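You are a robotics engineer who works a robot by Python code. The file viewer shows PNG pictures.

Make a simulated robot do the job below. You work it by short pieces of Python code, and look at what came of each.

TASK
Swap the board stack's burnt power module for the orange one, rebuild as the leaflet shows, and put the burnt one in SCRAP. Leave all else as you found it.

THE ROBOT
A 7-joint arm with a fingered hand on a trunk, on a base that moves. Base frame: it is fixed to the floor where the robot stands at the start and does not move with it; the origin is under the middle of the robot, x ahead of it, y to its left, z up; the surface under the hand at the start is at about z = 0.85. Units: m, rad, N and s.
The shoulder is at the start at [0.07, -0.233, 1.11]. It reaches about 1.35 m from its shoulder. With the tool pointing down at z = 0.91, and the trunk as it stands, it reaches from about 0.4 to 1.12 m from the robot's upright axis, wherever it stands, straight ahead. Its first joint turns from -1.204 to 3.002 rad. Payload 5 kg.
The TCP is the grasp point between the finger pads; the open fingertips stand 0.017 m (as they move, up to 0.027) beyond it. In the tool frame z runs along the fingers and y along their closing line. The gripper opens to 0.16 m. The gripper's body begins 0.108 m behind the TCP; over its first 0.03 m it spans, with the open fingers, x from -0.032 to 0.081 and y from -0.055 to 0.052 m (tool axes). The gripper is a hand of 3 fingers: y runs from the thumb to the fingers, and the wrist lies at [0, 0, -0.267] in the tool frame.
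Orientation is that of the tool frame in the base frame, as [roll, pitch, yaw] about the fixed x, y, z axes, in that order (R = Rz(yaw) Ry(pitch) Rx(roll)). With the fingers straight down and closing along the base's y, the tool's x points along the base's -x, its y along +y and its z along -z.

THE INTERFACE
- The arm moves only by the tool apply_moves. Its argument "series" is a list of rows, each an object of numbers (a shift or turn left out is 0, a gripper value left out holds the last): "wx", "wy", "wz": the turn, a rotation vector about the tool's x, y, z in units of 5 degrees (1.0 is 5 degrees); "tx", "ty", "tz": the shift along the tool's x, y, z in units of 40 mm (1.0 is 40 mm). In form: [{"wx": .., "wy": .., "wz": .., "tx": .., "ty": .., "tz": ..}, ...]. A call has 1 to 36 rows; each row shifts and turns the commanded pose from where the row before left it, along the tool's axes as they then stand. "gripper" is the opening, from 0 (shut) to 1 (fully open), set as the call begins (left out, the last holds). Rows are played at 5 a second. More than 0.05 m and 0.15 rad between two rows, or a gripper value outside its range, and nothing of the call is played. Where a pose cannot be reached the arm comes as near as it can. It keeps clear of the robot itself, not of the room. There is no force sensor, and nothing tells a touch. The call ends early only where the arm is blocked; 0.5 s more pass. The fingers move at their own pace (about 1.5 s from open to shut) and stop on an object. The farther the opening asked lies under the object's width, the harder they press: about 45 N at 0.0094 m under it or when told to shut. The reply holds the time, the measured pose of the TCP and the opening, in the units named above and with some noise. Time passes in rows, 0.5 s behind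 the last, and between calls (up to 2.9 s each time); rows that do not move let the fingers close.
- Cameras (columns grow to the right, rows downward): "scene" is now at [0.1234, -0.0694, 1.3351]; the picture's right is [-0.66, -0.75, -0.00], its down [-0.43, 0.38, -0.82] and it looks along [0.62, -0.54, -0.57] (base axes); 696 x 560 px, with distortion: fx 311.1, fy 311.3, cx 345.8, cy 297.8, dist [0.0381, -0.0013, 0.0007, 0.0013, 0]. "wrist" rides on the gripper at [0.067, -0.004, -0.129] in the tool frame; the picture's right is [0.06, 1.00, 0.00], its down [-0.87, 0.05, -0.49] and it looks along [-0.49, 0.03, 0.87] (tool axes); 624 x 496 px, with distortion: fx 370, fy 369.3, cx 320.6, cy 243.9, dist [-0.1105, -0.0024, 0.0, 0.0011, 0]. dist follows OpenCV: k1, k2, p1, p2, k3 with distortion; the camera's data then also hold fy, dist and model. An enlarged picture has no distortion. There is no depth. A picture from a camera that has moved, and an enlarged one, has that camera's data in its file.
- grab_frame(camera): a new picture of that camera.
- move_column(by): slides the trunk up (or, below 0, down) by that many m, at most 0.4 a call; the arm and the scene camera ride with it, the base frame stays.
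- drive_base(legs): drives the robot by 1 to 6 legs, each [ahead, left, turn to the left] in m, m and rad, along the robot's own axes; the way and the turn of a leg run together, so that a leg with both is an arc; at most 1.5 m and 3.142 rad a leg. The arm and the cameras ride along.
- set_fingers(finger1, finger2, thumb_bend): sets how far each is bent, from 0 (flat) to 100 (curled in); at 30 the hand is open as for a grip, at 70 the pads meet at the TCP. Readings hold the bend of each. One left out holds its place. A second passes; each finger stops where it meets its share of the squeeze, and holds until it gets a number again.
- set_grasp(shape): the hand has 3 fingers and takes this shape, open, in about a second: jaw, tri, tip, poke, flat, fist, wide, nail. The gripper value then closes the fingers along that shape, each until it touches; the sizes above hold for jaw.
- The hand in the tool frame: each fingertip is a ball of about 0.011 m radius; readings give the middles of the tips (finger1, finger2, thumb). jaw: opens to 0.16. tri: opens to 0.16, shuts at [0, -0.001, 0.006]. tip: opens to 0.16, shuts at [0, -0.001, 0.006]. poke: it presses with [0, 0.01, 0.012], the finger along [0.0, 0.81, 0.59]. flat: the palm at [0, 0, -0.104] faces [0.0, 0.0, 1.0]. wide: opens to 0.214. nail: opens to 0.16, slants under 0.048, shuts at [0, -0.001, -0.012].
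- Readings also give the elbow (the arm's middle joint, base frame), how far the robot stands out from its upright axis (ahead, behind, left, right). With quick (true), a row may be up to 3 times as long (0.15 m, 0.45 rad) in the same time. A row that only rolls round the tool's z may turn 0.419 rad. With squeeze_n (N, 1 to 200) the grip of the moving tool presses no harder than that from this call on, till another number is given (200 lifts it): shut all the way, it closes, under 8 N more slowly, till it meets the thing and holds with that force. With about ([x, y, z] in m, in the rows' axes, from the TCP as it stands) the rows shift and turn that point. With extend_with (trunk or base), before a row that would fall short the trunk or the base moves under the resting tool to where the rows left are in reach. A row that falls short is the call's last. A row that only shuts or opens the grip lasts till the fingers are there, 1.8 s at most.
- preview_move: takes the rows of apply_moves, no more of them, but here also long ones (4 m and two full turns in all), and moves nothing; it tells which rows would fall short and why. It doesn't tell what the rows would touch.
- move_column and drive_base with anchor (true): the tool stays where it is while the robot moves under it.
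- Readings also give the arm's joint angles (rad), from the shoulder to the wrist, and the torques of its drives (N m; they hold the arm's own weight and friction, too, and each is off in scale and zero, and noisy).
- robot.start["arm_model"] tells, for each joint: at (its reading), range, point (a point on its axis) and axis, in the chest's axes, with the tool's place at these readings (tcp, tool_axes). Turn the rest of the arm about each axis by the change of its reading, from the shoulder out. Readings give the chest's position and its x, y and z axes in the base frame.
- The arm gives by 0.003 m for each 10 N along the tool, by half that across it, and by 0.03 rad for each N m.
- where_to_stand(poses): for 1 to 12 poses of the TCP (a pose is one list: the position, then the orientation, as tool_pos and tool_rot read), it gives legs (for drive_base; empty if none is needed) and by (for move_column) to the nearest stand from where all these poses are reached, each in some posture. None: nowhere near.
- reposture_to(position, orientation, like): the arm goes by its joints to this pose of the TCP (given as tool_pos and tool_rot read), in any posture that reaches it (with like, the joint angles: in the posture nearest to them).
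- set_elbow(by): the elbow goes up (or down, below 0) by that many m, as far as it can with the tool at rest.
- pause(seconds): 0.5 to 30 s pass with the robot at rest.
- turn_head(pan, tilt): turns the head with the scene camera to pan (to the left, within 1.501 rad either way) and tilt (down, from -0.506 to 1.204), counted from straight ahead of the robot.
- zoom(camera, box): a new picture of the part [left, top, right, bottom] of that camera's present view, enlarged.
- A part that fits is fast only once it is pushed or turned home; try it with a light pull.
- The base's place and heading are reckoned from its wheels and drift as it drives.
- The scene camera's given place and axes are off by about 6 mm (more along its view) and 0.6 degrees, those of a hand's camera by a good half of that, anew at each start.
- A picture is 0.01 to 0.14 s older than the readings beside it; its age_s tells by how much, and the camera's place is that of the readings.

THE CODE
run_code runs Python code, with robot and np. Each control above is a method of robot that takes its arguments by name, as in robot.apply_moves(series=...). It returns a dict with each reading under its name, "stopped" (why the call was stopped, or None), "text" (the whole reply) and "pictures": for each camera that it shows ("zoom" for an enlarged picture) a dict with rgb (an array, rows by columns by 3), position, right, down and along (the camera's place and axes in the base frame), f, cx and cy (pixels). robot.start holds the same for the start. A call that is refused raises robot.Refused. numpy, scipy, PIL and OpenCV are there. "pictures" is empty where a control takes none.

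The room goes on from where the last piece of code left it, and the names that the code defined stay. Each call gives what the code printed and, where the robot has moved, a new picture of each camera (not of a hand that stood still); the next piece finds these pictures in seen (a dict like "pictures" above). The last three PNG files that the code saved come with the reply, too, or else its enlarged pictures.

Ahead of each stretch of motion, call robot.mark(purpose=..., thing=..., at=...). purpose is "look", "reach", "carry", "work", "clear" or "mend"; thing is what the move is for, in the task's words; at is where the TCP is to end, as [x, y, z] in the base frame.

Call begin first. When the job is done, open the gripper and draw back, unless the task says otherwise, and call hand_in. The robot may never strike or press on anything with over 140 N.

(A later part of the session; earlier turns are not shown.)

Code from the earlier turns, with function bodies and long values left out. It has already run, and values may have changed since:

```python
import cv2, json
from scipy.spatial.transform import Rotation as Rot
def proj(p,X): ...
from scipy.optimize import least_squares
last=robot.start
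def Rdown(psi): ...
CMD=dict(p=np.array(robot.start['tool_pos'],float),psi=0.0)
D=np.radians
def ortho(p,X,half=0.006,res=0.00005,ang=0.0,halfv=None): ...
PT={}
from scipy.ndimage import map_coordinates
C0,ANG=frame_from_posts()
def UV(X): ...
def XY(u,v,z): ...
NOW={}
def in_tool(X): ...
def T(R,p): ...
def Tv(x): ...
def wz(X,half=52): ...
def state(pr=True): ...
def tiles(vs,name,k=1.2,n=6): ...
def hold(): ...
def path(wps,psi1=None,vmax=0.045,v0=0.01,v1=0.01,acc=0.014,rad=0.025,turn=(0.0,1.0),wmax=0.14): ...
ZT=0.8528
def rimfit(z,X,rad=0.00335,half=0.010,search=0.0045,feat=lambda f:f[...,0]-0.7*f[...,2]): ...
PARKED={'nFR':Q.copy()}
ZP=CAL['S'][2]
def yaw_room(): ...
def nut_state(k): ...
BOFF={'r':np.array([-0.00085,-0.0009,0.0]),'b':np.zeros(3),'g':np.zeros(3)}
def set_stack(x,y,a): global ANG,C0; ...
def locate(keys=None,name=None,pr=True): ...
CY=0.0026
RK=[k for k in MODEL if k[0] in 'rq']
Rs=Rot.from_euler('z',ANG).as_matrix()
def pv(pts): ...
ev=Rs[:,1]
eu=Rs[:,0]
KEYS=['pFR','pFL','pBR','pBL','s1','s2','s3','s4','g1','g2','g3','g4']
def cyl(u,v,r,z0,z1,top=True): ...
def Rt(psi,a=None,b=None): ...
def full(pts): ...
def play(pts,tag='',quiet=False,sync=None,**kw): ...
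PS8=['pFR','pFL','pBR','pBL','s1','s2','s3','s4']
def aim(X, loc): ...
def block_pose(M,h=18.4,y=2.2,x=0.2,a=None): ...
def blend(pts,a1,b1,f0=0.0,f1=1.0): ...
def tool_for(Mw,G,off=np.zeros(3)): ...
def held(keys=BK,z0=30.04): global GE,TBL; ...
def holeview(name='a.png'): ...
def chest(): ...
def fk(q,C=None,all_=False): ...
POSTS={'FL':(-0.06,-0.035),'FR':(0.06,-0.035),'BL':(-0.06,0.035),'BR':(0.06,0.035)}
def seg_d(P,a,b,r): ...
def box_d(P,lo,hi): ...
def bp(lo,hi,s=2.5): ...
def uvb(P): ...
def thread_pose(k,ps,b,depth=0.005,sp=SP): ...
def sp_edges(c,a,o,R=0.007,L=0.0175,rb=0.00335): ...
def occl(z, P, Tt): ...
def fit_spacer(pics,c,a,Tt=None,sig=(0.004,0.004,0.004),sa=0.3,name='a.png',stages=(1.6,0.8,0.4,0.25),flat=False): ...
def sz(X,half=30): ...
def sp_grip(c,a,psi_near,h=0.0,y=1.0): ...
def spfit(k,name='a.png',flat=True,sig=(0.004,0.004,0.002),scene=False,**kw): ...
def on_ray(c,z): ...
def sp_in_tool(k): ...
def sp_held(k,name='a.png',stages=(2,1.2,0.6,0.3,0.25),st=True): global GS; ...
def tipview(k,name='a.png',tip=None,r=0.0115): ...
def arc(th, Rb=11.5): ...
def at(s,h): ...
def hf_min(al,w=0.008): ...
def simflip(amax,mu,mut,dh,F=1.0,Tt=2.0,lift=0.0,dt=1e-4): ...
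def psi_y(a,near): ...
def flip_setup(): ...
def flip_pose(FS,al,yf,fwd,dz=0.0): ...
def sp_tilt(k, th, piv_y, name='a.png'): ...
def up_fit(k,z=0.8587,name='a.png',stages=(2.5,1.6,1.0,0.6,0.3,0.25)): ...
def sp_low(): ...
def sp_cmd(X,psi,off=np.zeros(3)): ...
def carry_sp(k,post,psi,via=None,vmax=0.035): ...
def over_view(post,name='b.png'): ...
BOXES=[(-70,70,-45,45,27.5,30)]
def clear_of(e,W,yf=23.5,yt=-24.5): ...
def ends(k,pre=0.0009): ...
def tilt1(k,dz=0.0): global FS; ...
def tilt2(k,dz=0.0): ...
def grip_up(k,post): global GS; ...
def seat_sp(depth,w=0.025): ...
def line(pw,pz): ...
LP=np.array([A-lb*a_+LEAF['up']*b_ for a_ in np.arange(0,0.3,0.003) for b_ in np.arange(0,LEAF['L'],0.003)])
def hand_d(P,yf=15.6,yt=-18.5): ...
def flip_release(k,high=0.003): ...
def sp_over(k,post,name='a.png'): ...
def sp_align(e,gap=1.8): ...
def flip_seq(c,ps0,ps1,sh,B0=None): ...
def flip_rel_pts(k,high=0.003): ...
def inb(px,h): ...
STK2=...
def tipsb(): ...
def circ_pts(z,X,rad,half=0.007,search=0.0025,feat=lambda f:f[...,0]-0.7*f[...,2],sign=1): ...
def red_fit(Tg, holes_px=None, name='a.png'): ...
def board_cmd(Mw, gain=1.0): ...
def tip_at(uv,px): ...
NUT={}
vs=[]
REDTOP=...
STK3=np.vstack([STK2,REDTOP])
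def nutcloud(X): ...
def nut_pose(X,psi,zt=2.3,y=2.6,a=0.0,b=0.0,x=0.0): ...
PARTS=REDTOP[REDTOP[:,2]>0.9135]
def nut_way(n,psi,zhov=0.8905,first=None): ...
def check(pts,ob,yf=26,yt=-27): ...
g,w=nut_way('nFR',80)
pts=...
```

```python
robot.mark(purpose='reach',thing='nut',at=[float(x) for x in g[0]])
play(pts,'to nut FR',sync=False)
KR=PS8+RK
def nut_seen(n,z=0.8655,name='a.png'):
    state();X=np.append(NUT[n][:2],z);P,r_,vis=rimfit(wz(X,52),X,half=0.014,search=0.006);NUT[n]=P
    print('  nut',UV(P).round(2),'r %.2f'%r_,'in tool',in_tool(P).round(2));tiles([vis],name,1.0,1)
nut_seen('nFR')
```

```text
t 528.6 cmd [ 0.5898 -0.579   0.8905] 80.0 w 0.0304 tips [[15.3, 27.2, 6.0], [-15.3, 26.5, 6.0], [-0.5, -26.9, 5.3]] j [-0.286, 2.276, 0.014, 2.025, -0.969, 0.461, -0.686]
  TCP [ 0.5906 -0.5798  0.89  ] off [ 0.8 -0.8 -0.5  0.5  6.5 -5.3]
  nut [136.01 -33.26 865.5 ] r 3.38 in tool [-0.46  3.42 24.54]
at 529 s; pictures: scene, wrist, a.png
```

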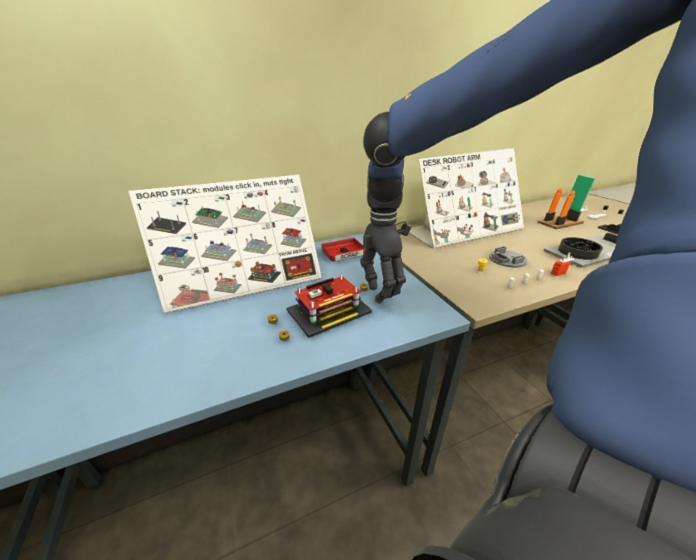

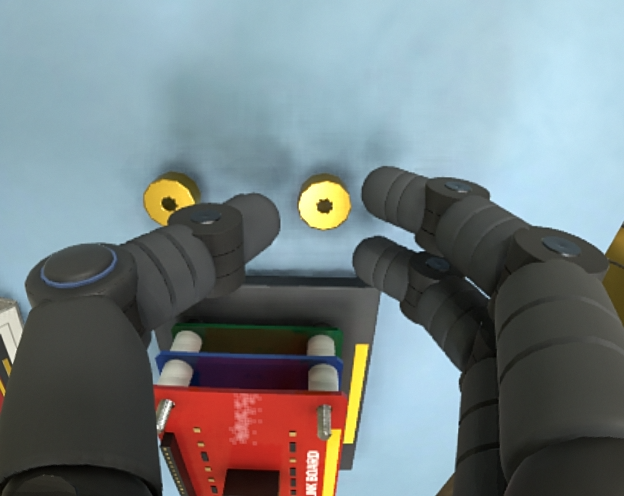

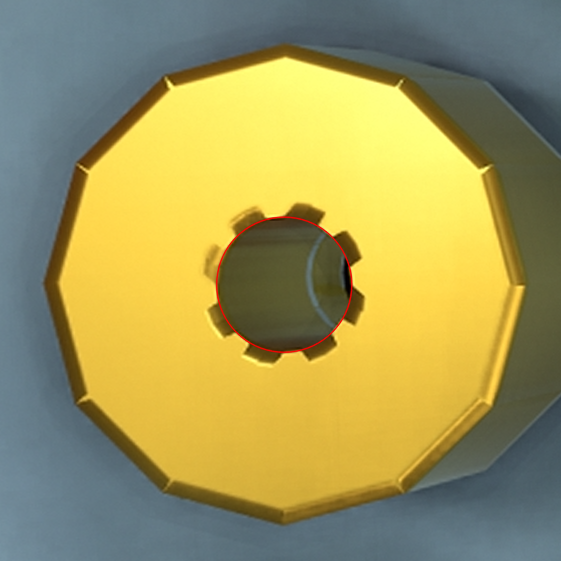

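```python
def nut_down(n,zt=2.0):
    q=aim(NUT[n],(0,2.6,zt));p0=CMD['p'].copy();d=q-p0
    play([(p0+np.array([d[0]*fx,d[1]*fx,d[2]*fz]),CMD['psi']) for fx,fz in ((0.7,0.12),(1,0.45),(1,0.78),(1,0.95),(1,1))],'around nut',sync=False,gripper=0.027/0.16,squeeze_n=30)
    nut_seen(n)
nut_down('nFR')
```

```text
t 529.9 cmd [ 0.5887 -0.5784  0.868 ] 80.0 w 0.026 tips [[14.7, 23.6, 7.2], [-15.4, 24.2, 7.2], [0.2, -25.5, 4.9]] j [-0.311, 2.26, 0.012, 2.03, -0.953, 0.429, -0.679]
  TCP [ 0.5892 -0.5783  0.869 ] off [ 0.4  0.1  1.   1.6  5.5 -5.2]
  nut [134.77 -33.66 865.5 ] r 3.36 in tool [-0.43  2.47  3.54]
at 530 s; pictures: scene, wrist, a.png
```

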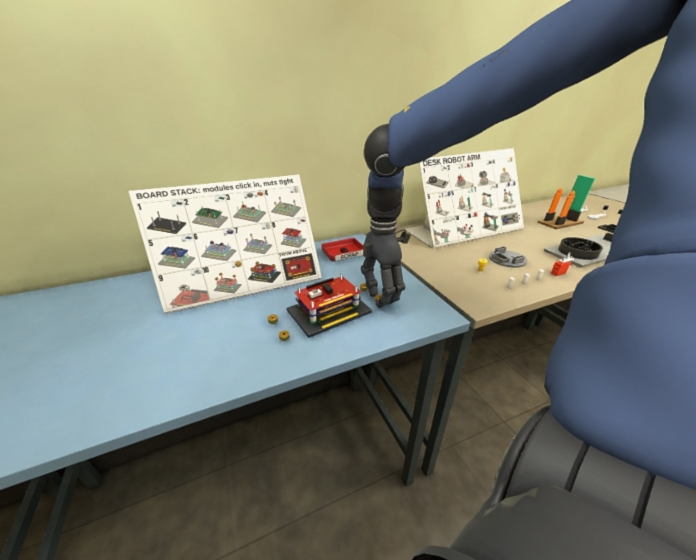

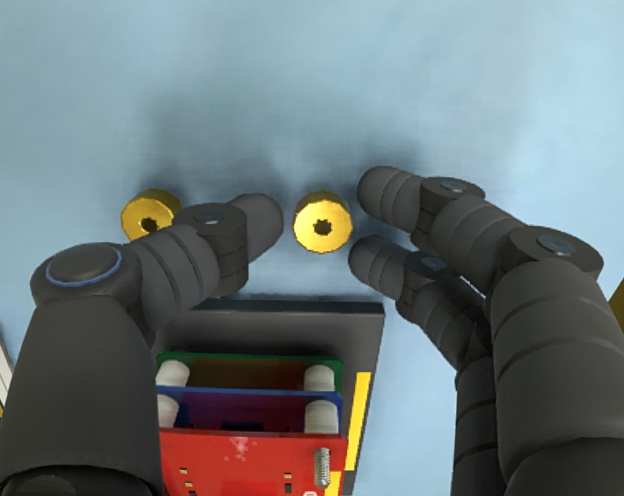

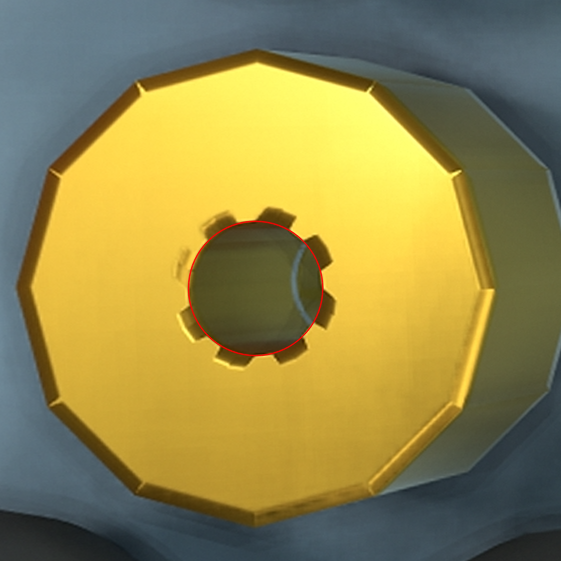

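```python
def nut_outline(Mn,Rin=0.0113,Rout=0.0119,ch=0.0006,bore=0.00335):
    P=[];N=[];K=[]
    for kind,(Rr,zz) in enumerate(((Rin,0),(Rout,-ch))):
        for i in range(12):
            a,b=np.radians(30*i),np.radians(30*i+30);A_=np.array([Rr*np.cos(a),Rr*np.sin(a),zz]);B_=np.array([Rr*np.cos(b),Rr*np.sin(b),zz]);n=np.array([np.cos((a+b)/2),np.sin((a+b)/2),0])
            for f in (0.15,0.32,0.5,0.68,0.85): P.append(A_+(B_-A_)*f);N.append(n);K.append(kind)
    for a in np.radians(np.arange(0,360,10)): P.append([bore*np.cos(a),bore*np.sin(a),0]);N.append([np.cos(a),np.sin(a),0]);K.append(2)
    return np.array(P),np.array(N),np.array(K)
def nut_angle(z,X):
    im,G=ortho(z,X,0.014,res=0.0001,ang=ANG);f=im.astype(np.float32);g=cv2.GaussianBlur(f[...,0],(0,0),0.8);yel=(f[...,0]-f[...,2])>35
    t=np.radians(np.arange(0,360,1.0));s=np.arange(104,118,0.5);c=140
    v=map_coordinates(g,[c-np.sin(t)[:,None]*s,c+np.cos(t)[:,None]*s],order=1);dv=np.abs(np.gradient(v,axis=1))
    ok=map_coordinates(yel.astype(float),[c-np.sin(t)*114,c+np.cos(t)*114],order=1)>0.5
    best=[]
    for a in np.arange(0,30,0.5):
        r=113*np.cos(np.radians(15))/np.cos(((t-np.radians(a))%np.radians(30))-np.radians(15))
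        best.append((np.sqrt(dv[np.arange(360),np.clip(((r-104)*2).round().astype(int),0,len(s)-1)])*ok).sum())
    return np.arange(0,30,0.5)[int(np.argmax(best))]
def nutfit(X,Rn=None,name='a.png',tilt_sd=0.05,z_sd=0.003,pr=True,search=0.004):
    z=wz(X,52);P0,r_,_=rimfit(z,X,half=0.012,search=search);a=nut_angle(z,P0)
    Mn=T((Rs if Rn is None else Rn)@Rot.from_euler('z',np.radians(a)).as_matrix(),P0);M0=Mn.copy()
    f=z['rgb'].astype(np.float32);g=cv2.GaussianBlur(f[...,0],(0,0),1.0);yel=cv2.GaussianBlur(f[...,0]-f[...,2],(0,0),1.0)
    P,N,K=nut_outline(Mn);sel=K!=1;P,N,K=P[sel],N[sel],K[sel]
    def W(M,Q): return Q@M[:3,:3].T+M[:3,3]
    for rng in (0.00035,0.00025,0.00018,0.00015):
        s=np.linspace(-rng,rng,25);Q=W(Mn,(P[:,None]+N[:,None]*s[None,:,None]).reshape(-1,3));uv=proj(z,Q).reshape(len(P),25,2)
        v=map_coordinates(g,[uv[...,1],uv[...,0]],order=1);dv=np.abs(np.gradient(v,axis=1));j=dv.argmax(1);m=dv.max(1)/(s[1]-s[0])*0.0001
        ua=proj(z,W(Mn,P+N*np.where(K==2,0.0012,0.0003)[:,None]));ub=proj(z,W(Mn,P+N*np.where(K==2,0.0012,-0.0005)[:,None]))
        ok=(map_coordinates(yel,[ua[:,1],ua[:,0]],order=1)>22)&(map_coordinates(yel,[ub[:,1],ub[:,0]],order=1)>22)&(j>0)&(j<24)&(m>4)
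        tgt=uv[np.arange(len(P)),j];nn=uv[:,-1]-uv[:,0];L=np.linalg.norm(nn,axis=1);sc=2*rng/L*1000
        Tg=np.cross(N,[0,0,1.]);tt=proj(z,W(Mn,P+Tg*0.0003))-proj(z,W(Mn,P-Tg*0.0003));tt/=np.linalg.norm(tt,axis=1)[:,None];nn=np.c_[-tt[:,1],tt[:,0]]
        def res(x):
            M=Mn@Tv(x);e=((proj(z,W(M,P))-tgt)*nn).sum(1)*sc/0.04;d=np.linalg.inv(M0)@M;rv=Rot.from_matrix(d[:3,:3]).as_rotvec()
            return np.r_[e[ok],rv[:2]/tilt_sd,d[2,3]/z_sd]
        r=least_squares(res,np.zeros(6),x_scale=0.001,loss='soft_l1');Mn=Mn@Tv(r.x)
    sd=np.sqrt(np.diag(np.linalg.inv(r.jac.T@r.jac)))
    m=proj(z,Mn[:3,3])[0];k_=280/(0.016*z['f']/np.linalg.norm(Mn[:3,3]-z['position']))
    im=cv2.warpAffine(z['rgb'],np.array([[k_,0,280-k_*m[0]],[0,k_,280-k_*m[1]]]),(560,560),flags=cv2.INTER_CUBIC)
    for q,o_ in zip((proj(z,W(Mn,P))-m)*k_+280,ok): cv2.circle(im,(int(q[0]*16),int(q[1]*16)),18,(255,0,0) if o_ else (0,0,255),-1,cv2.LINE_AA,4)
    if name: tiles([im],name,1.0,1)
    ax=Rs.T@Mn[:3,2];an=np.degrees(np.arctan2(Mn[:3,0]@ev,Mn[:3,0]@eu))
    if pr: print('  nut top',UV(Mn[:3,3]).round(2),'lean',np.degrees(ax[:2]).round(1),'angle %.1f'%((an+15)%30-15),'n',int(ok.sum()),'sd z %.2f tilt'%(sd[2]*1000),np.degrees(sd[3:5]).round(1),'in tool',in_tool(Mn[:3,3]).round(2),(NOW['R'].T@Mn[:3,2]).round(3))
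    return Mn
Mn=nutfit(NUT['nFR'],name='b.png')
def nut_close(n,F=5):
    q=CMD['p']-[0,0,0.0015]
    play([(q,CMD['psi'])]*4,'close on nut',sync=False,gripper=0.0,squeeze_n=F)
    state();return nutfit(np.append(NUT[n][:2],0.8655))
Mn=nut_close('nFR')
```

```text
nut top [134.86 -33.65 865.62] lean [-0.4 -0.6] angle -0.5 n 82 sd z 0.17 tilt [0.2 0.2] in tool [-0.34  2.46  3.42] [-0.008  0.024 -1.   ]
t 531.2 cmd [ 0.5887 -0.5784  0.8665] 80.0 w 0.0106 tips [[14.8, 14.1, 6.8], [-15.1, 16.4, 7.0], [0.1, -17.7, 5.3]] j [-0.309, 2.26, 0.01, 2.032, -0.951, 0.428, -0.688]
  TCP [ 0.5889 -0.5791  0.8697] off [ 0.2 -0.7  3.2  2.8  1.7  3.5]
  nut top [135.17 -34.43 865.75] lean [-1.   0.3] angle -3.6 n 62 sd z 0.19 tilt [0.2 0.2] in tool [-0.85  3.16  3.99] [-0.019  0.005 -1.   ]
at 531 s; pictures: scene, wrist, b.png, a.png
```

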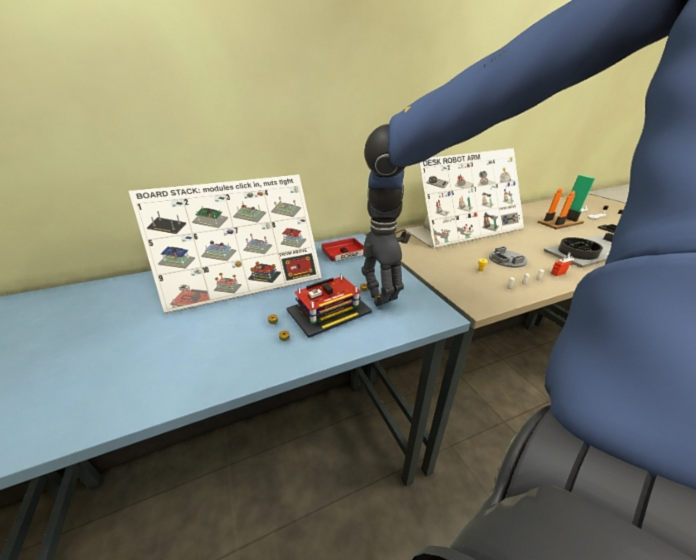

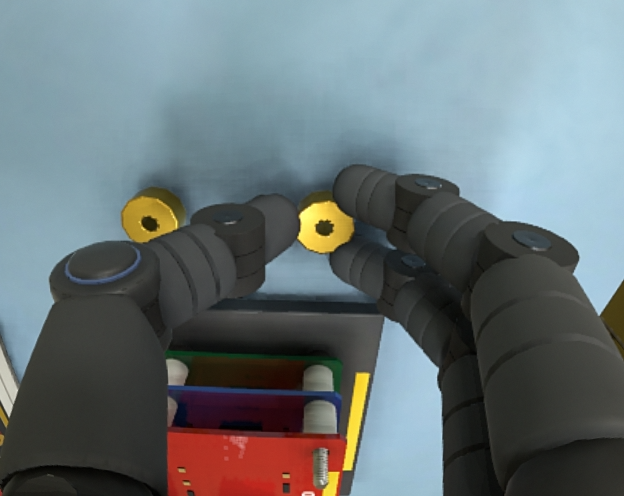

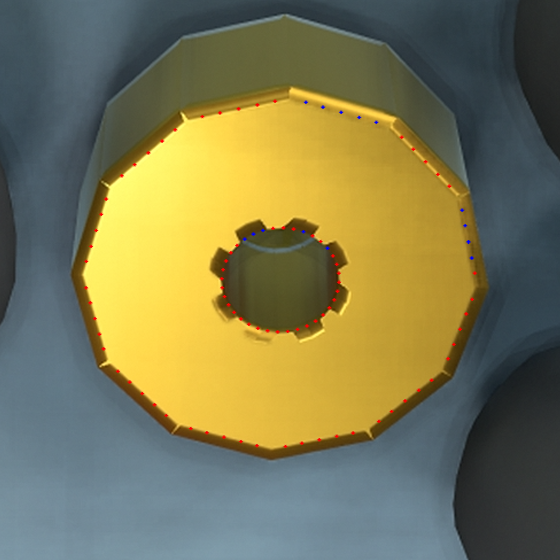

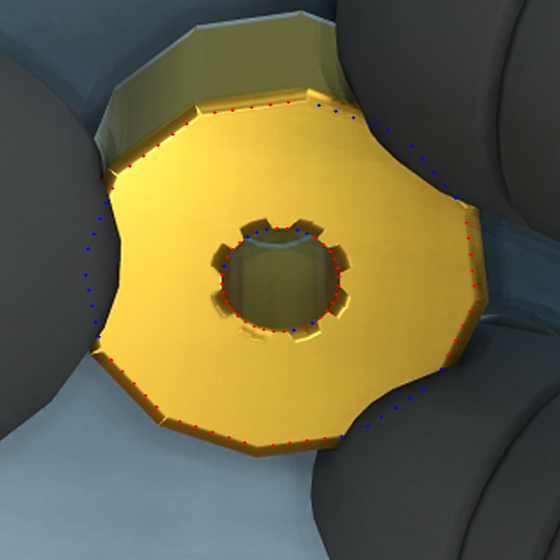

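```python
GN=np.linalg.inv(NOW['T'])@Mn
def nut_held(name='a.png',st=True):
    global GN,Mn
    if st: state()
    G=NOW['T']@GN;Mn=nutfit(G[:3,3],name=name,search=0.003);GN=np.linalg.inv(NOW['T'])@Mn;return Mn
robot.mark(purpose='carry',thing='nut',at=[float(x) for x in XY(*POSTS['FR'],0.934)])
p0=CMD['p'].copy()
play([(p0+[0,0,d],CMD['psi']) for d in (0.006,0.015)],'lift nut',sync=False,squeeze_n=4)
nut_held();
```

```text
t 532.0 cmd [ 0.5887 -0.5784  0.8815] 80.0 w 0.011 tips [[14.6, 15.1, 6.8], [-16.0, 16.0, 6.2], [0.1, -17.7, 5.3]] j [-0.288, 2.269, 0.009, 2.03, -0.963, 0.449, -0.693]
  TCP [ 0.5876 -0.5799  0.8836] off [-1.2 -1.5  2.2  2.7  2.8  3.5]
  nut top [136.22 -35.89 879.83] lean [ 0.8 -0.3] angle -3.6 n 61 sd z 0.22 tilt [0.3 0.3] in tool [-0.78  3.36  3.85] [ 0.011  0.016 -1.   ]
at 532 s; pictures: scene, wrist, a.png
```

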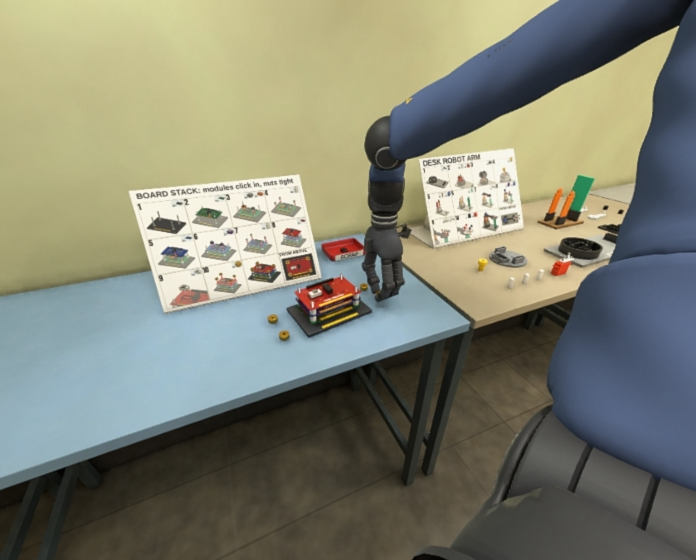

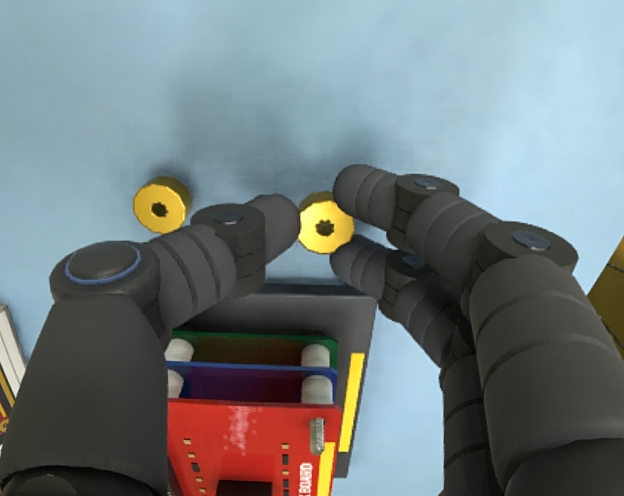

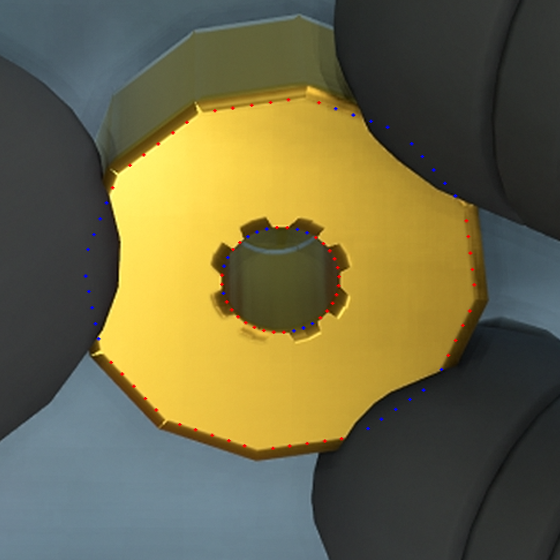

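```python
def nut_cmd(Xlow,psi,off=np.zeros(3)):
    # command that stands the held nut upright with its lower end at Xlow
    a=GN[:3,2];low=GN[:3,3]-a*0.015
    f=least_squares(lambda x:(Rt(psi,x[0],x[1])@a)[:2],[0,0]);al,b=np.clip(f.x,-D(5),D(5))
    return (Xlow-Rt(psi,al,b)@low-off,psi,al,b)
def carry_nut(post,psi,via=None,gap=0.004,go=True):
    h=nut_cmd(XY(*POSTS[post],0.927+gap),D(psi));p0=CMD['p'].copy();zt=h[0][2]+0.010;d=h[0]-p0;d[2]=0
    w=[np.append((p0+d*0.1)[:2],zt)] if via is None else [np.append(v[:2],zt) for v in via]
    pts=blend(path(w+[np.append(h[0][:2],zt),h[0]],D(psi),vmax=0.03,v0=0.008,v1=0.003,acc=0.009,rad=[0.025]*len(w)+[0.012],turn=(0.12,0.9),wmax=0.135),h[2],h[3],0,0.7)
    check(pts,np.vstack([STK3]+[nutcloud(NUT[m]) for m in NUT if m!='n'+post]),16,-19)
    if go: play(pts,'nut to '+post,sync=False)
    return pts
def nut_over(post,st=True):
    if st: state(False)
    locate([k for k in KR if k!='p'+post and 'n'+k[1:] not in ON],'c.png');nut_held(st=False)
    e=UV(Mn[:3,3]-Mn[:3,2]*0.015)-np.array([*POSTS[post],0.927])*1000;print('  lower end from post tip',e.round(2));return e
ON=[]
pts=carry_nut('FR',160)
e=nut_over('FR');over_view('FR')
```

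```text
14 rows; clearance [24.9, 32.8, 39.8, 41.6, 43.1, 41.1, 37.5, 31.7, 22.1, 15.5, 14.8, 17.6, 16.6, 12.6] every row is in reach
t 535.3 cmd [ 0.5986 -0.5003  0.9498] 160.0 w 0.0111 tips [[14.6, 15.1, 6.8], [-16.0, 16.0, 6.2], [0.1, -17.7, 5.3]] j [-0.278, 2.334, 0.183, 2.091, -1.031, 0.511, -1.944]
  feats pBR pBL r3 q0 q1 q2 q3 q4 q5 q6 q7 (0 dropped) max 0.15 shift [ 0.198   1.3096  0.2334  0.4318 -0.0926 -0.1425] {'r': [-0.6, -0.3, 0.8], 'b': [-0.1, 0.8, -0.3], 'g': [0.1, -0.2, 2.7]}
  TCP [ 0.5998 -0.5004  0.951 ] off [ 1.2 -0.1  1.2  2.5  1.8  1. ]
  nut top [ 59.93 -33.51 947.88] lean [1.7 0.2] angle -14.8 n 54 sd z 0.19 tilt [0.3 0.3] in tool [-0.49  3.37  3.18] [ 0.018  0.043 -0.999]
  lower end from post tip [-0.52  1.43  5.88]
at 535 s; pictures: scene, wrist, c.png, a.png, b.png
```

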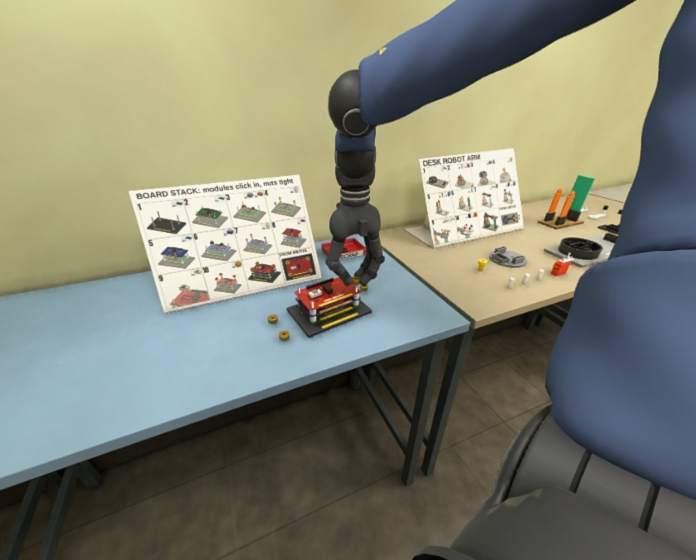

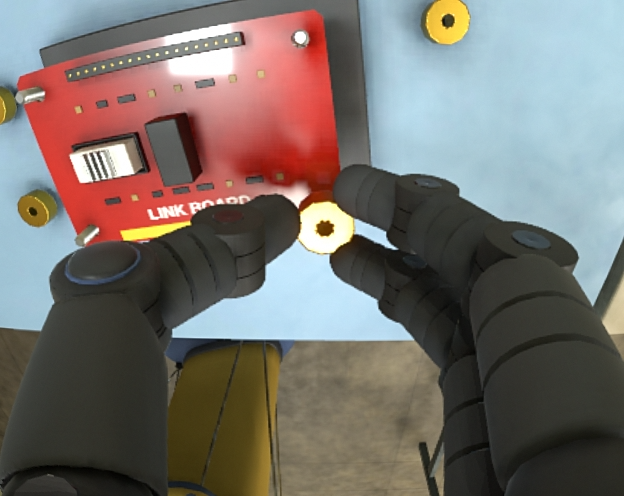

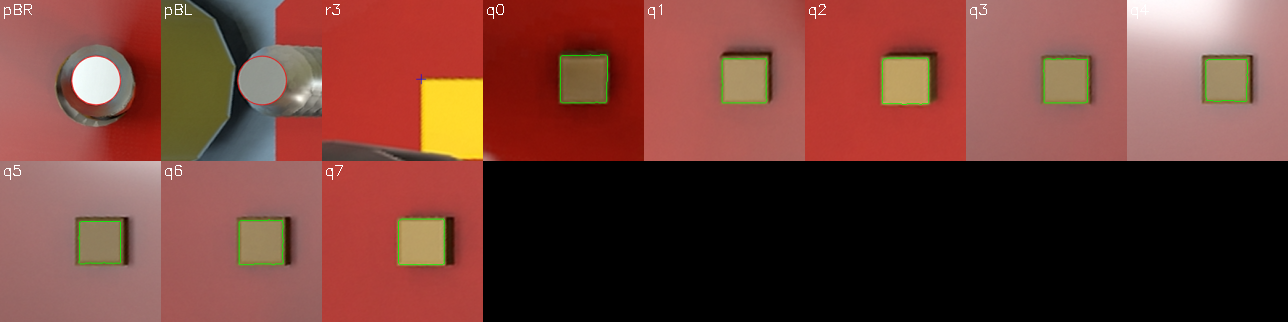

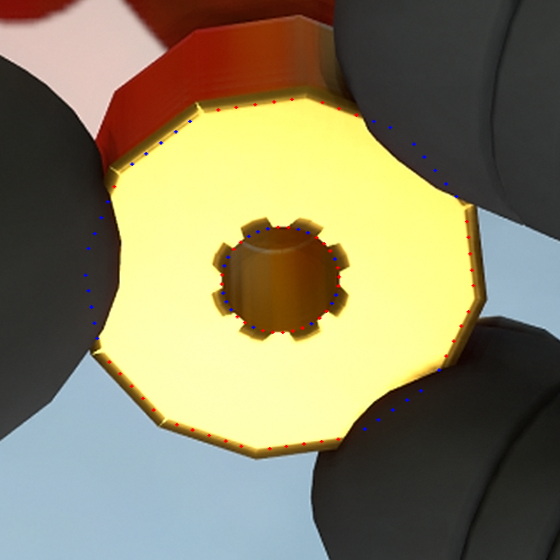

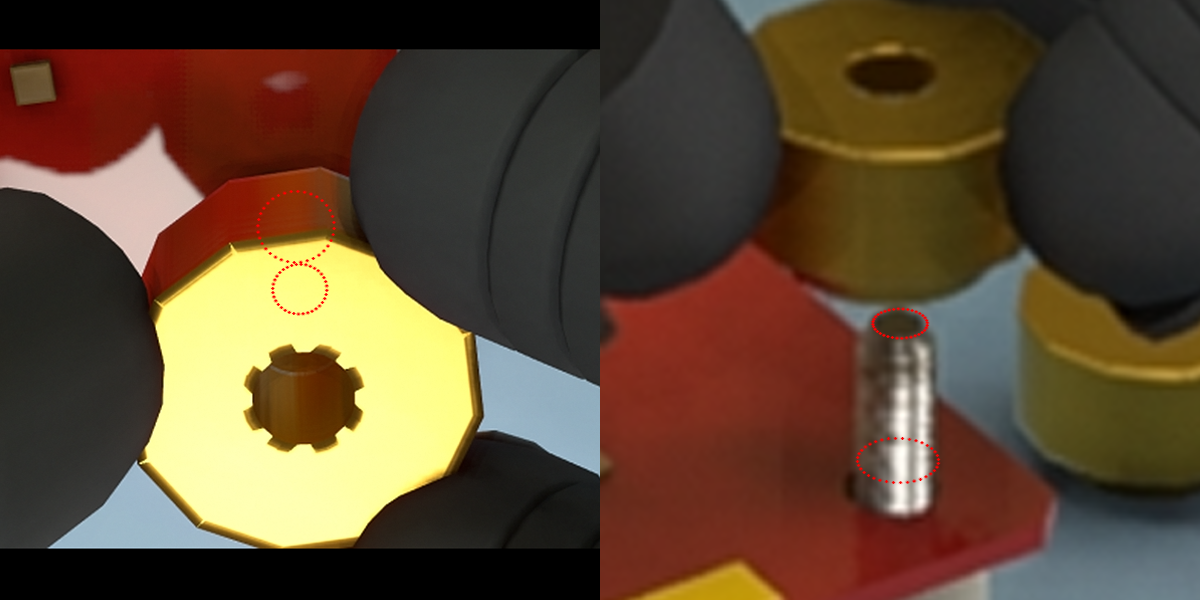

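```python
def nut_align(e,gap=1.6,gain=0.8):
    p0=CMD['p'].copy();q=p0-(eu*e[0]+ev*e[1])*gain/1000;d=(e[2]-gap)/1000
    play([(p0*0.2+q*0.8-[0,0,d*0.4],CMD['psi']),(q-[0,0,d],CMD['psi'])],'nut align',sync=False)
nut_align(e,gap=2.0)
e=nut_over('FR');over_view('FR')
```

```text
t 536.0 cmd [ 0.5974 -0.5006  0.9459] 160.0 w 0.0111 tips [[14.6, 15.1, 6.8], [-16.0, 16.0, 6.2], [0.1, -17.7, 5.3]] j [-0.279, 2.33, 0.18, 2.096, -1.028, 0.503, -1.941]
  feats pBR r3 q0 q1 q2 q3 q4 q5 q6 q7 (0 dropped) max 0.13 shift [0.357  0.6206 0.7385 0.2432 0.8548 0.5767] {'r': [-0.5, -0.3, 0.5], 'b': [-0.1, 0.8, -0.3], 'g': [0.1, -0.2, 2.7]}
  TCP [ 0.5985 -0.5005  0.9469] off [1.  0.  0.9 2.9 1.3 0.3]
  nut top [ 60.23 -35.   943.44] lean [1.7 0.5] angle -14.8 n 58 sd z 0.19 tilt [0.3 0.3] in tool [-0.64  3.37  3.46] [ 0.024  0.041 -0.999]
  lower end from post tip [-0.21 -0.13  1.44]
at 536 s; pictures: scene, wrist, c.png, a.png, b.png
```

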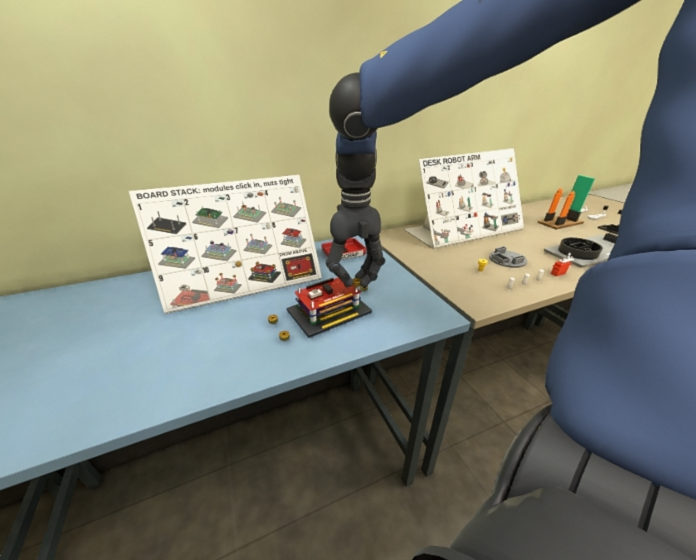

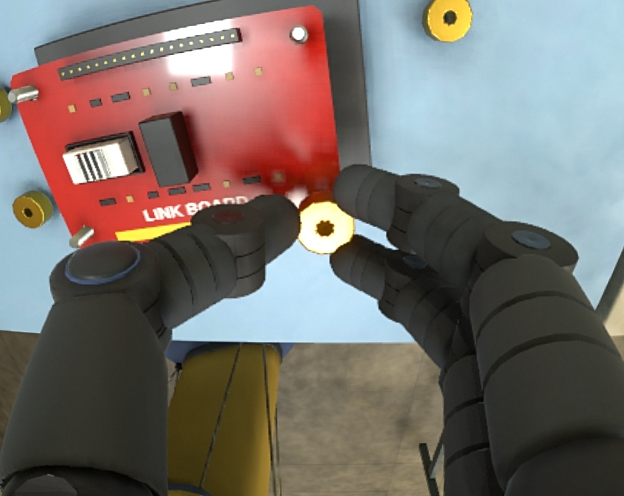

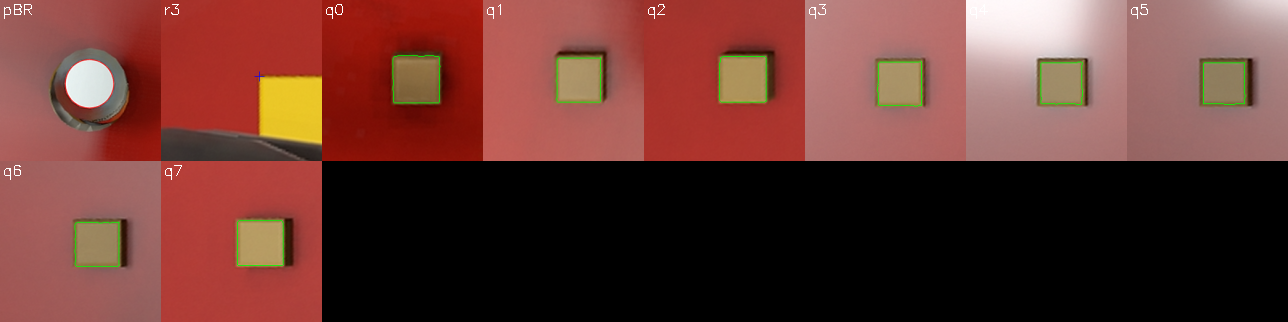

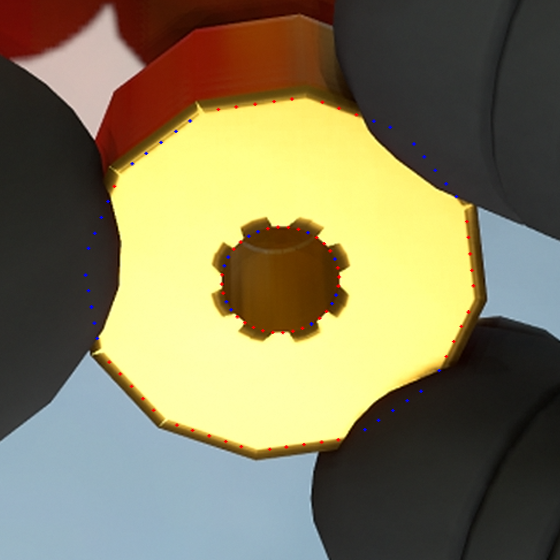

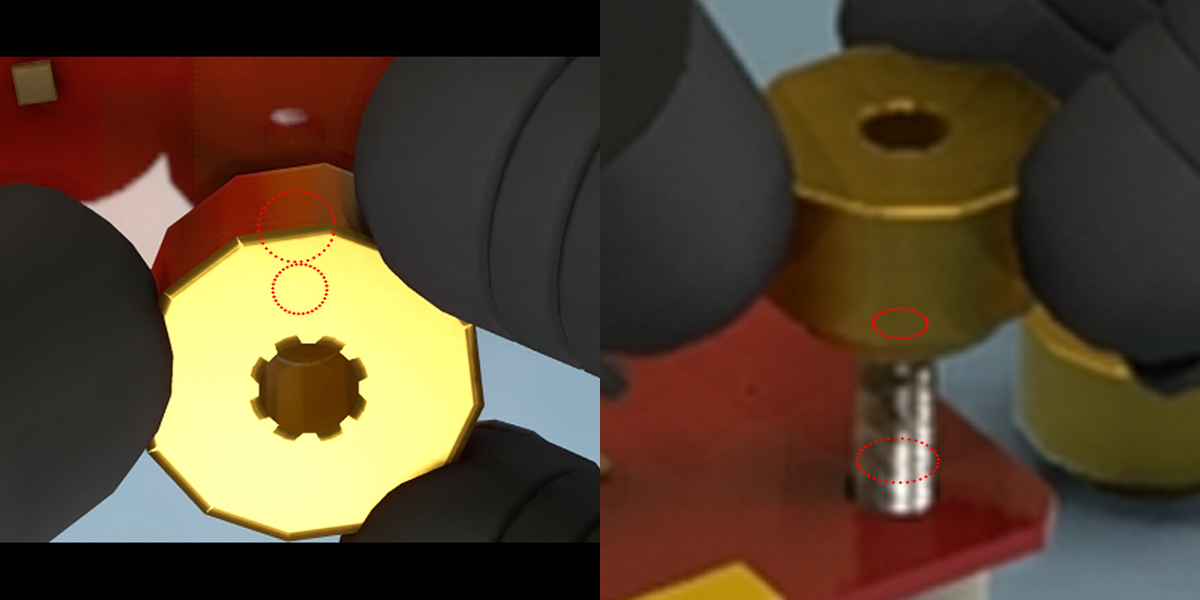

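```python
p0=CMD['p'].copy()
play([(p0-[0,0,d],CMD['psi']) for d in (0.0015,0.005,0.010,0.0128,0.0138)],'nut down',sync=False)
e=nut_over('FR');over_view('FR')
```

```text
t 537.3 cmd [ 0.5974 -0.5006  0.9321] 160.0 w 0.0113 tips [[14.6, 15.1, 6.8], [-16.0, 16.0, 6.2], [0.1, -17.7, 5.3]] j [-0.298, 2.321, 0.178, 2.1, -1.016, 0.48, -1.936]
  feats pBR q0 q1 q2 q3 q4 q5 q6 q7 (0 dropped) max 0.15 shift [ 0.3747  0.6749 -0.0506 -0.4439  0.0176  0.4489] {'r': [-0.5, -0.3, 0.5], 'b': [-0.1, 0.8, -0.3], 'g': [0.1, -0.2, 2.7]}
  TCP [ 0.5988 -0.5004  0.9335] off [1.3 0.2 1.3 1.7 1.6 0.2]
  nut top [ 59.95 -35.05 930.31] lean [0.8 0.2] angle 14.7 n 57 sd z 0.19 tilt [0.3 0.3] in tool [-0.96  3.32  3.2 ] [ 0.016  0.028 -0.999]
  lower end from post tip [ -0.26  -0.1  -11.69]
at 537 s; pictures: scene, wrist, c.png, a.png, b.png
```

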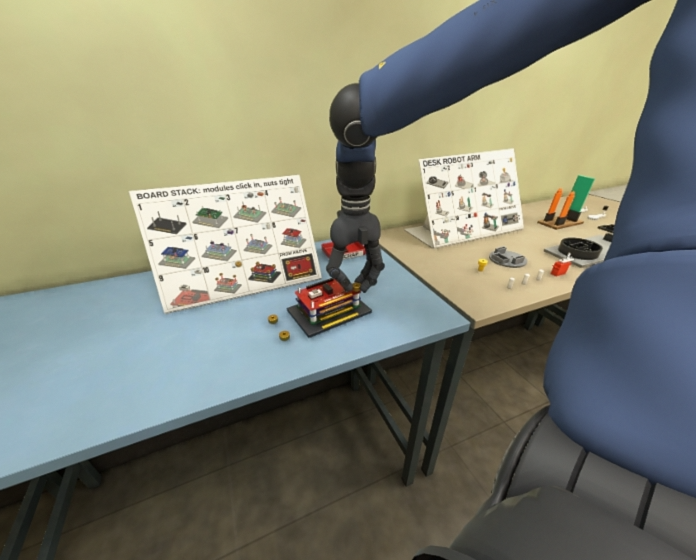

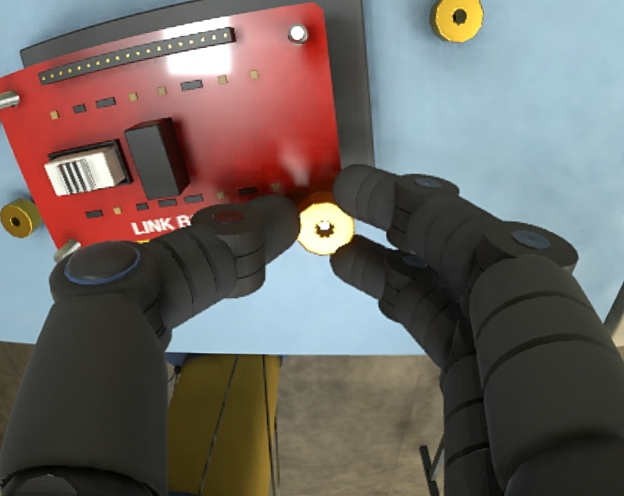

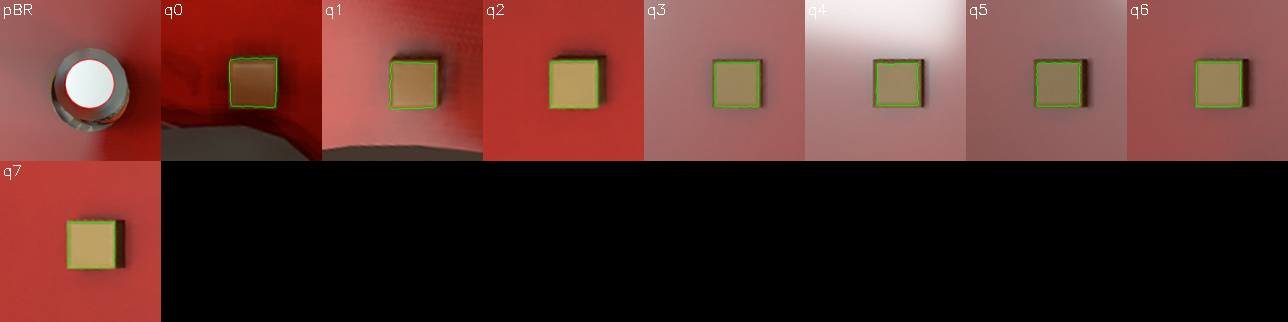

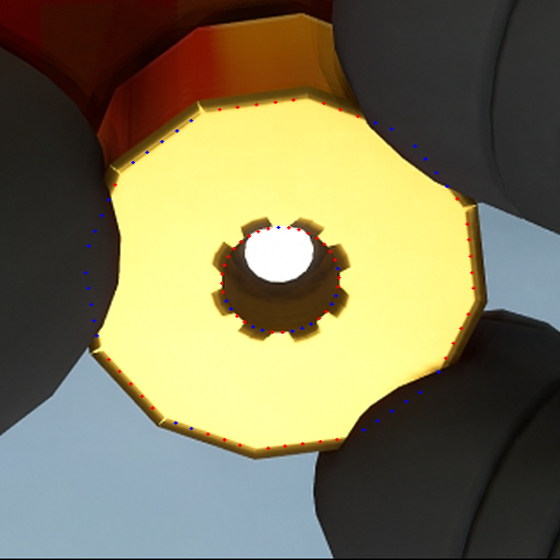

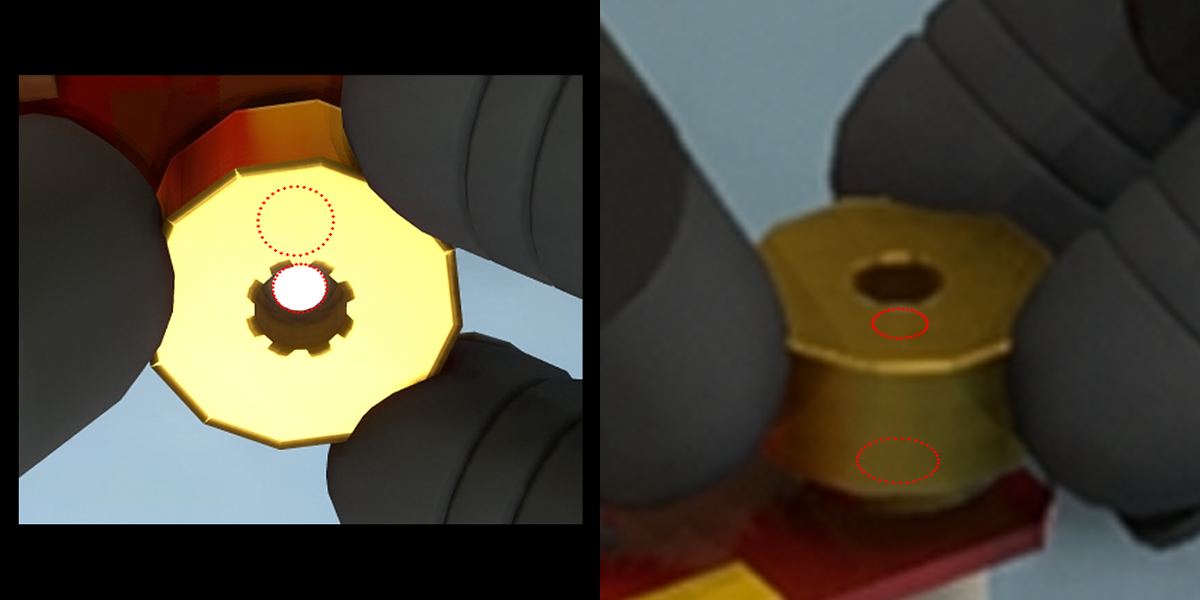

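```python
def orbit2(post,psi1,z0,z1,c=(0,0.003),off=np.zeros(3),w=0.38,a=0.0,b=0.0,psi0=None,ease=True):
    psi0=CMD['psi'] if psi0 is None else psi0;d=psi1-psi0;n=max(1,int(np.ceil(abs(d)/w+(1 if ease and abs(d)>w else 0))));ws=np.ones(n)
    if n>2 and ease: ws[0]=ws[-1]=0.5
    f=np.cumsum(ws)/ws.sum()
    return [(XY(*POSTS[post],z0+(z1-z0)*x)-Rdown(psi0+d*x)@np.array([c[0],c[1],0])-off*[1,1,0],psi0+d*x,a,b) for x in f]
def nut_read(post,zg=None,name='a.png',st=True):
    global Mn
    if st: state(False)
    locate([k for k in KR if 'n'+k[1:] not in ON and k!='p'+post],pr=False)
    rise,_=nut_state('p'+post);Mn=nutfit(XY(*POSTS[post],0.927+rise if zg is None else zg),name=name,tilt_sd=0.003,z_sd=0.0003,search=0.002)
    print('  TCP z %.1f'%(NOW['p'][2]*1000),'off',(NOW['off']*1000).round(1),'torques',np.round(last['joint torques'],2));return rise
nut_read('FR',st=False);print(np.degrees([CMD['tilt'],CMD['roll']]))
robot.mark(purpose='work',thing='nut',at=[float(x) for x in XY(*POSTS['FR'],0.9325)])
offq=np.array([0.0005,0.0004,0])
first=orbit2('FR',D(153),0.9319,0.9319,c=(-0.0004,0.003),off=offq,w=0.13)
pts=first+orbit2('FR',D(-114),0.9319,0.9313,c=(-0.0004,0.003),off=offq,psi0=D(153))
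play(pts,'FR turn 1',sync=False,squeeze_n=6)
nut_read('FR');
```

```text
nut top over post tip mm 2.79 -> turns 2.24 sideways 0.04 bore r 3.70 tip seen True
  nut top [ 59.94 -34.85 930.62] lean [0.2 0.1] angle 15.0 n 62 sd z 0.15 tilt [0.1 0.2] in tool [-0.75  3.29  2.83] [ 0.011  0.019 -1.   ]
  TCP z 933.4 off [1.3 0.2 1.3] torques [25.55 25.97 10.86 -6.65 -0.09 -0.43 -0.08]
[-0.9369  0.6546]
t 540.8 cmd [ 0.5937 -0.5021  0.9313] -114.0 w 0.0093 tips [[15.7, 14.4, 6.4], [-14.6, 15.0, 6.3], [0.8, -18.1, 4.5]] j [-0.372, 2.149, 0.386, 2.084, -1.25, 0.433, 2.8]
  nut top over post tip mm 2.92 -> turns 2.37 sideways -0.01 bore r 3.46 tip seen True
  nut top [ 59.45 -34.91 930.85] lean [-0.6  2. ] angle 10.9 n 67 sd z 0.19 tilt [0.3 0.3] in tool [0.75 2.59 1.34] [ 0.021  0.029 -0.999]
  TCP z 932.2 off [ 0.6 -0.3  0.9] torques [23.58 27.89 10.63 -6.08 -1.79 -1.57  0.18]
at 541 s; pictures: scene, wrist, a.png
```

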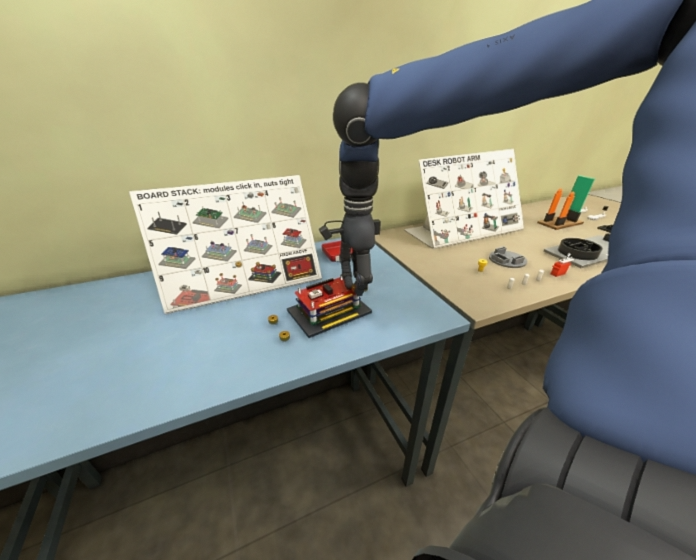

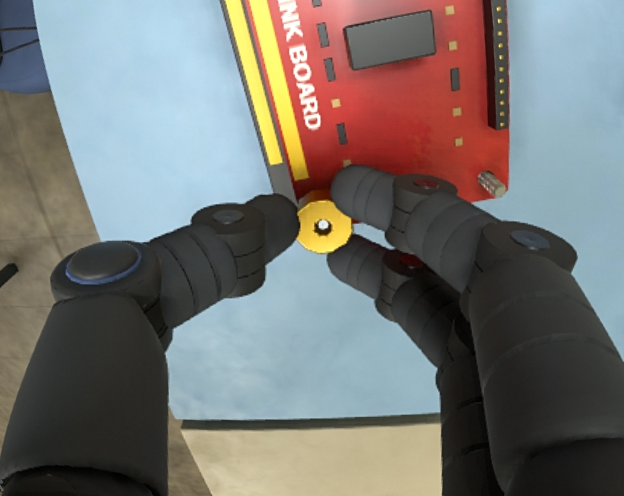

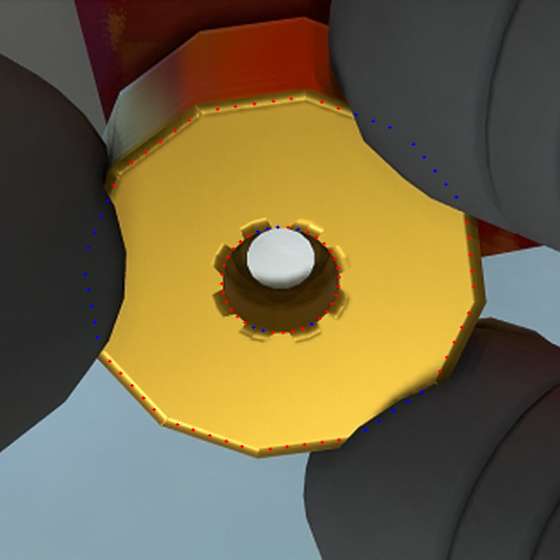

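```python
def wind_open(post,a1,z,w=0.028,c=(0,0.002),off=None):
    off=offq if off is None else off
    pts=hold()+hold()+orbit2(post,D(a1),z,z,c=c,off=off,w=0.41)
    play(pts,post+' wind',sync=False,gripper=w/0.16,squeeze_n=30)
wind_open('FR',212,0.9330)
nut_read('FR');print(yaw_room())
```

```text
Traceback (most recent call last):
  File "code290", line 5, in <module>
    wind_open('FR',212,0.9330)
    ~~~~~~~~~^^^^^^^^^^^^^^^^^
  File "code290", line 4, in wind_open
    play(pts,post+' wind',sync=False,gripper=w/0.16,squeeze_n=30)
    ~~~~^^^^^^^^^^^^^^^^^^^^^^^^^^^^^^^^^^^^^^^^^^^^^^^^^^^^^^^^^
  File "code123", line 27, in play
    r=robot.apply_moves(series=rows,**kw);e=part[-1]
Refused: row 3 steps farther than a row can; nothing moved
at 541 s; pictures: scene, wrist
```

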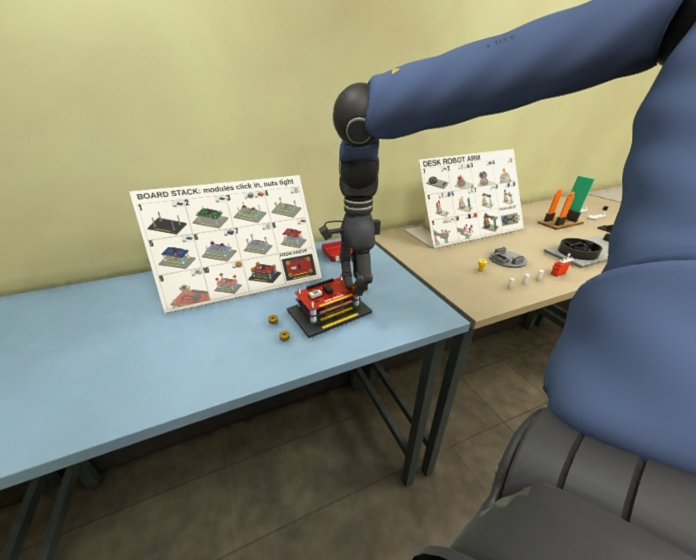

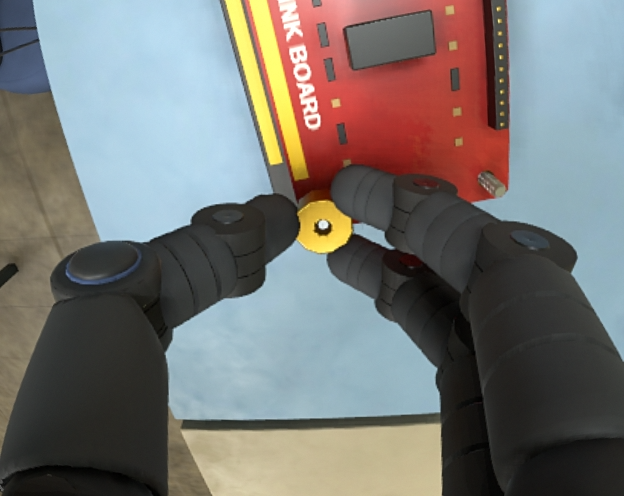

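```python
CN=(0.0,0.003)
def wind_open(post,a1,z,w=0.027,c=None,off=None):
    off=offq if off is None else off;c=CN if c is None else c
    pts=hold()+orbit2(post,CMD['psi']+D(2),z,z,c=c,off=off)+orbit2(post,D(a1),z,z,c=c,off=off,w=0.41,psi0=CMD['psi']+D(2))
    play(pts,post+' wind',sync=False,gripper=w/0.16,squeeze_n=30)
wind_open('FR',212,0.9322)
nut_read('FR');print(yaw_room())
```

```text
t 545.7 cmd [ 0.5947 -0.5012  0.9322] 212.0 w 0.0258 tips [[14.9, 24.4, 5.9], [-15.4, 24.8, 7.1], [0.0, -25.3, 5.4]] j [-0.265, 2.477, 0.0, 2.108, -0.771, 0.541, -2.8]
  nut top over post tip mm 2.90 -> turns 2.35 sideways -0.00 bore r 3.46 tip seen True
  nut top [ 59.59 -34.57 930.98] lean [-1.6  0.8] angle 11.0 n 83 sd z 0.13 tilt [0.2 0.2] in tool [1.07 1.92 1.96] [ 0.029 -0.017 -0.999]
  TCP z 933.0 off [ 0.7 -0.8  0.8] torques [25.26 23.78  9.76 -8.22 -0.04 -0.1   0.13]
(np.float64(-127.9931556306305), np.float64(222.0267614147894))
at 546 s; pictures: scene, wrist, a.png
```

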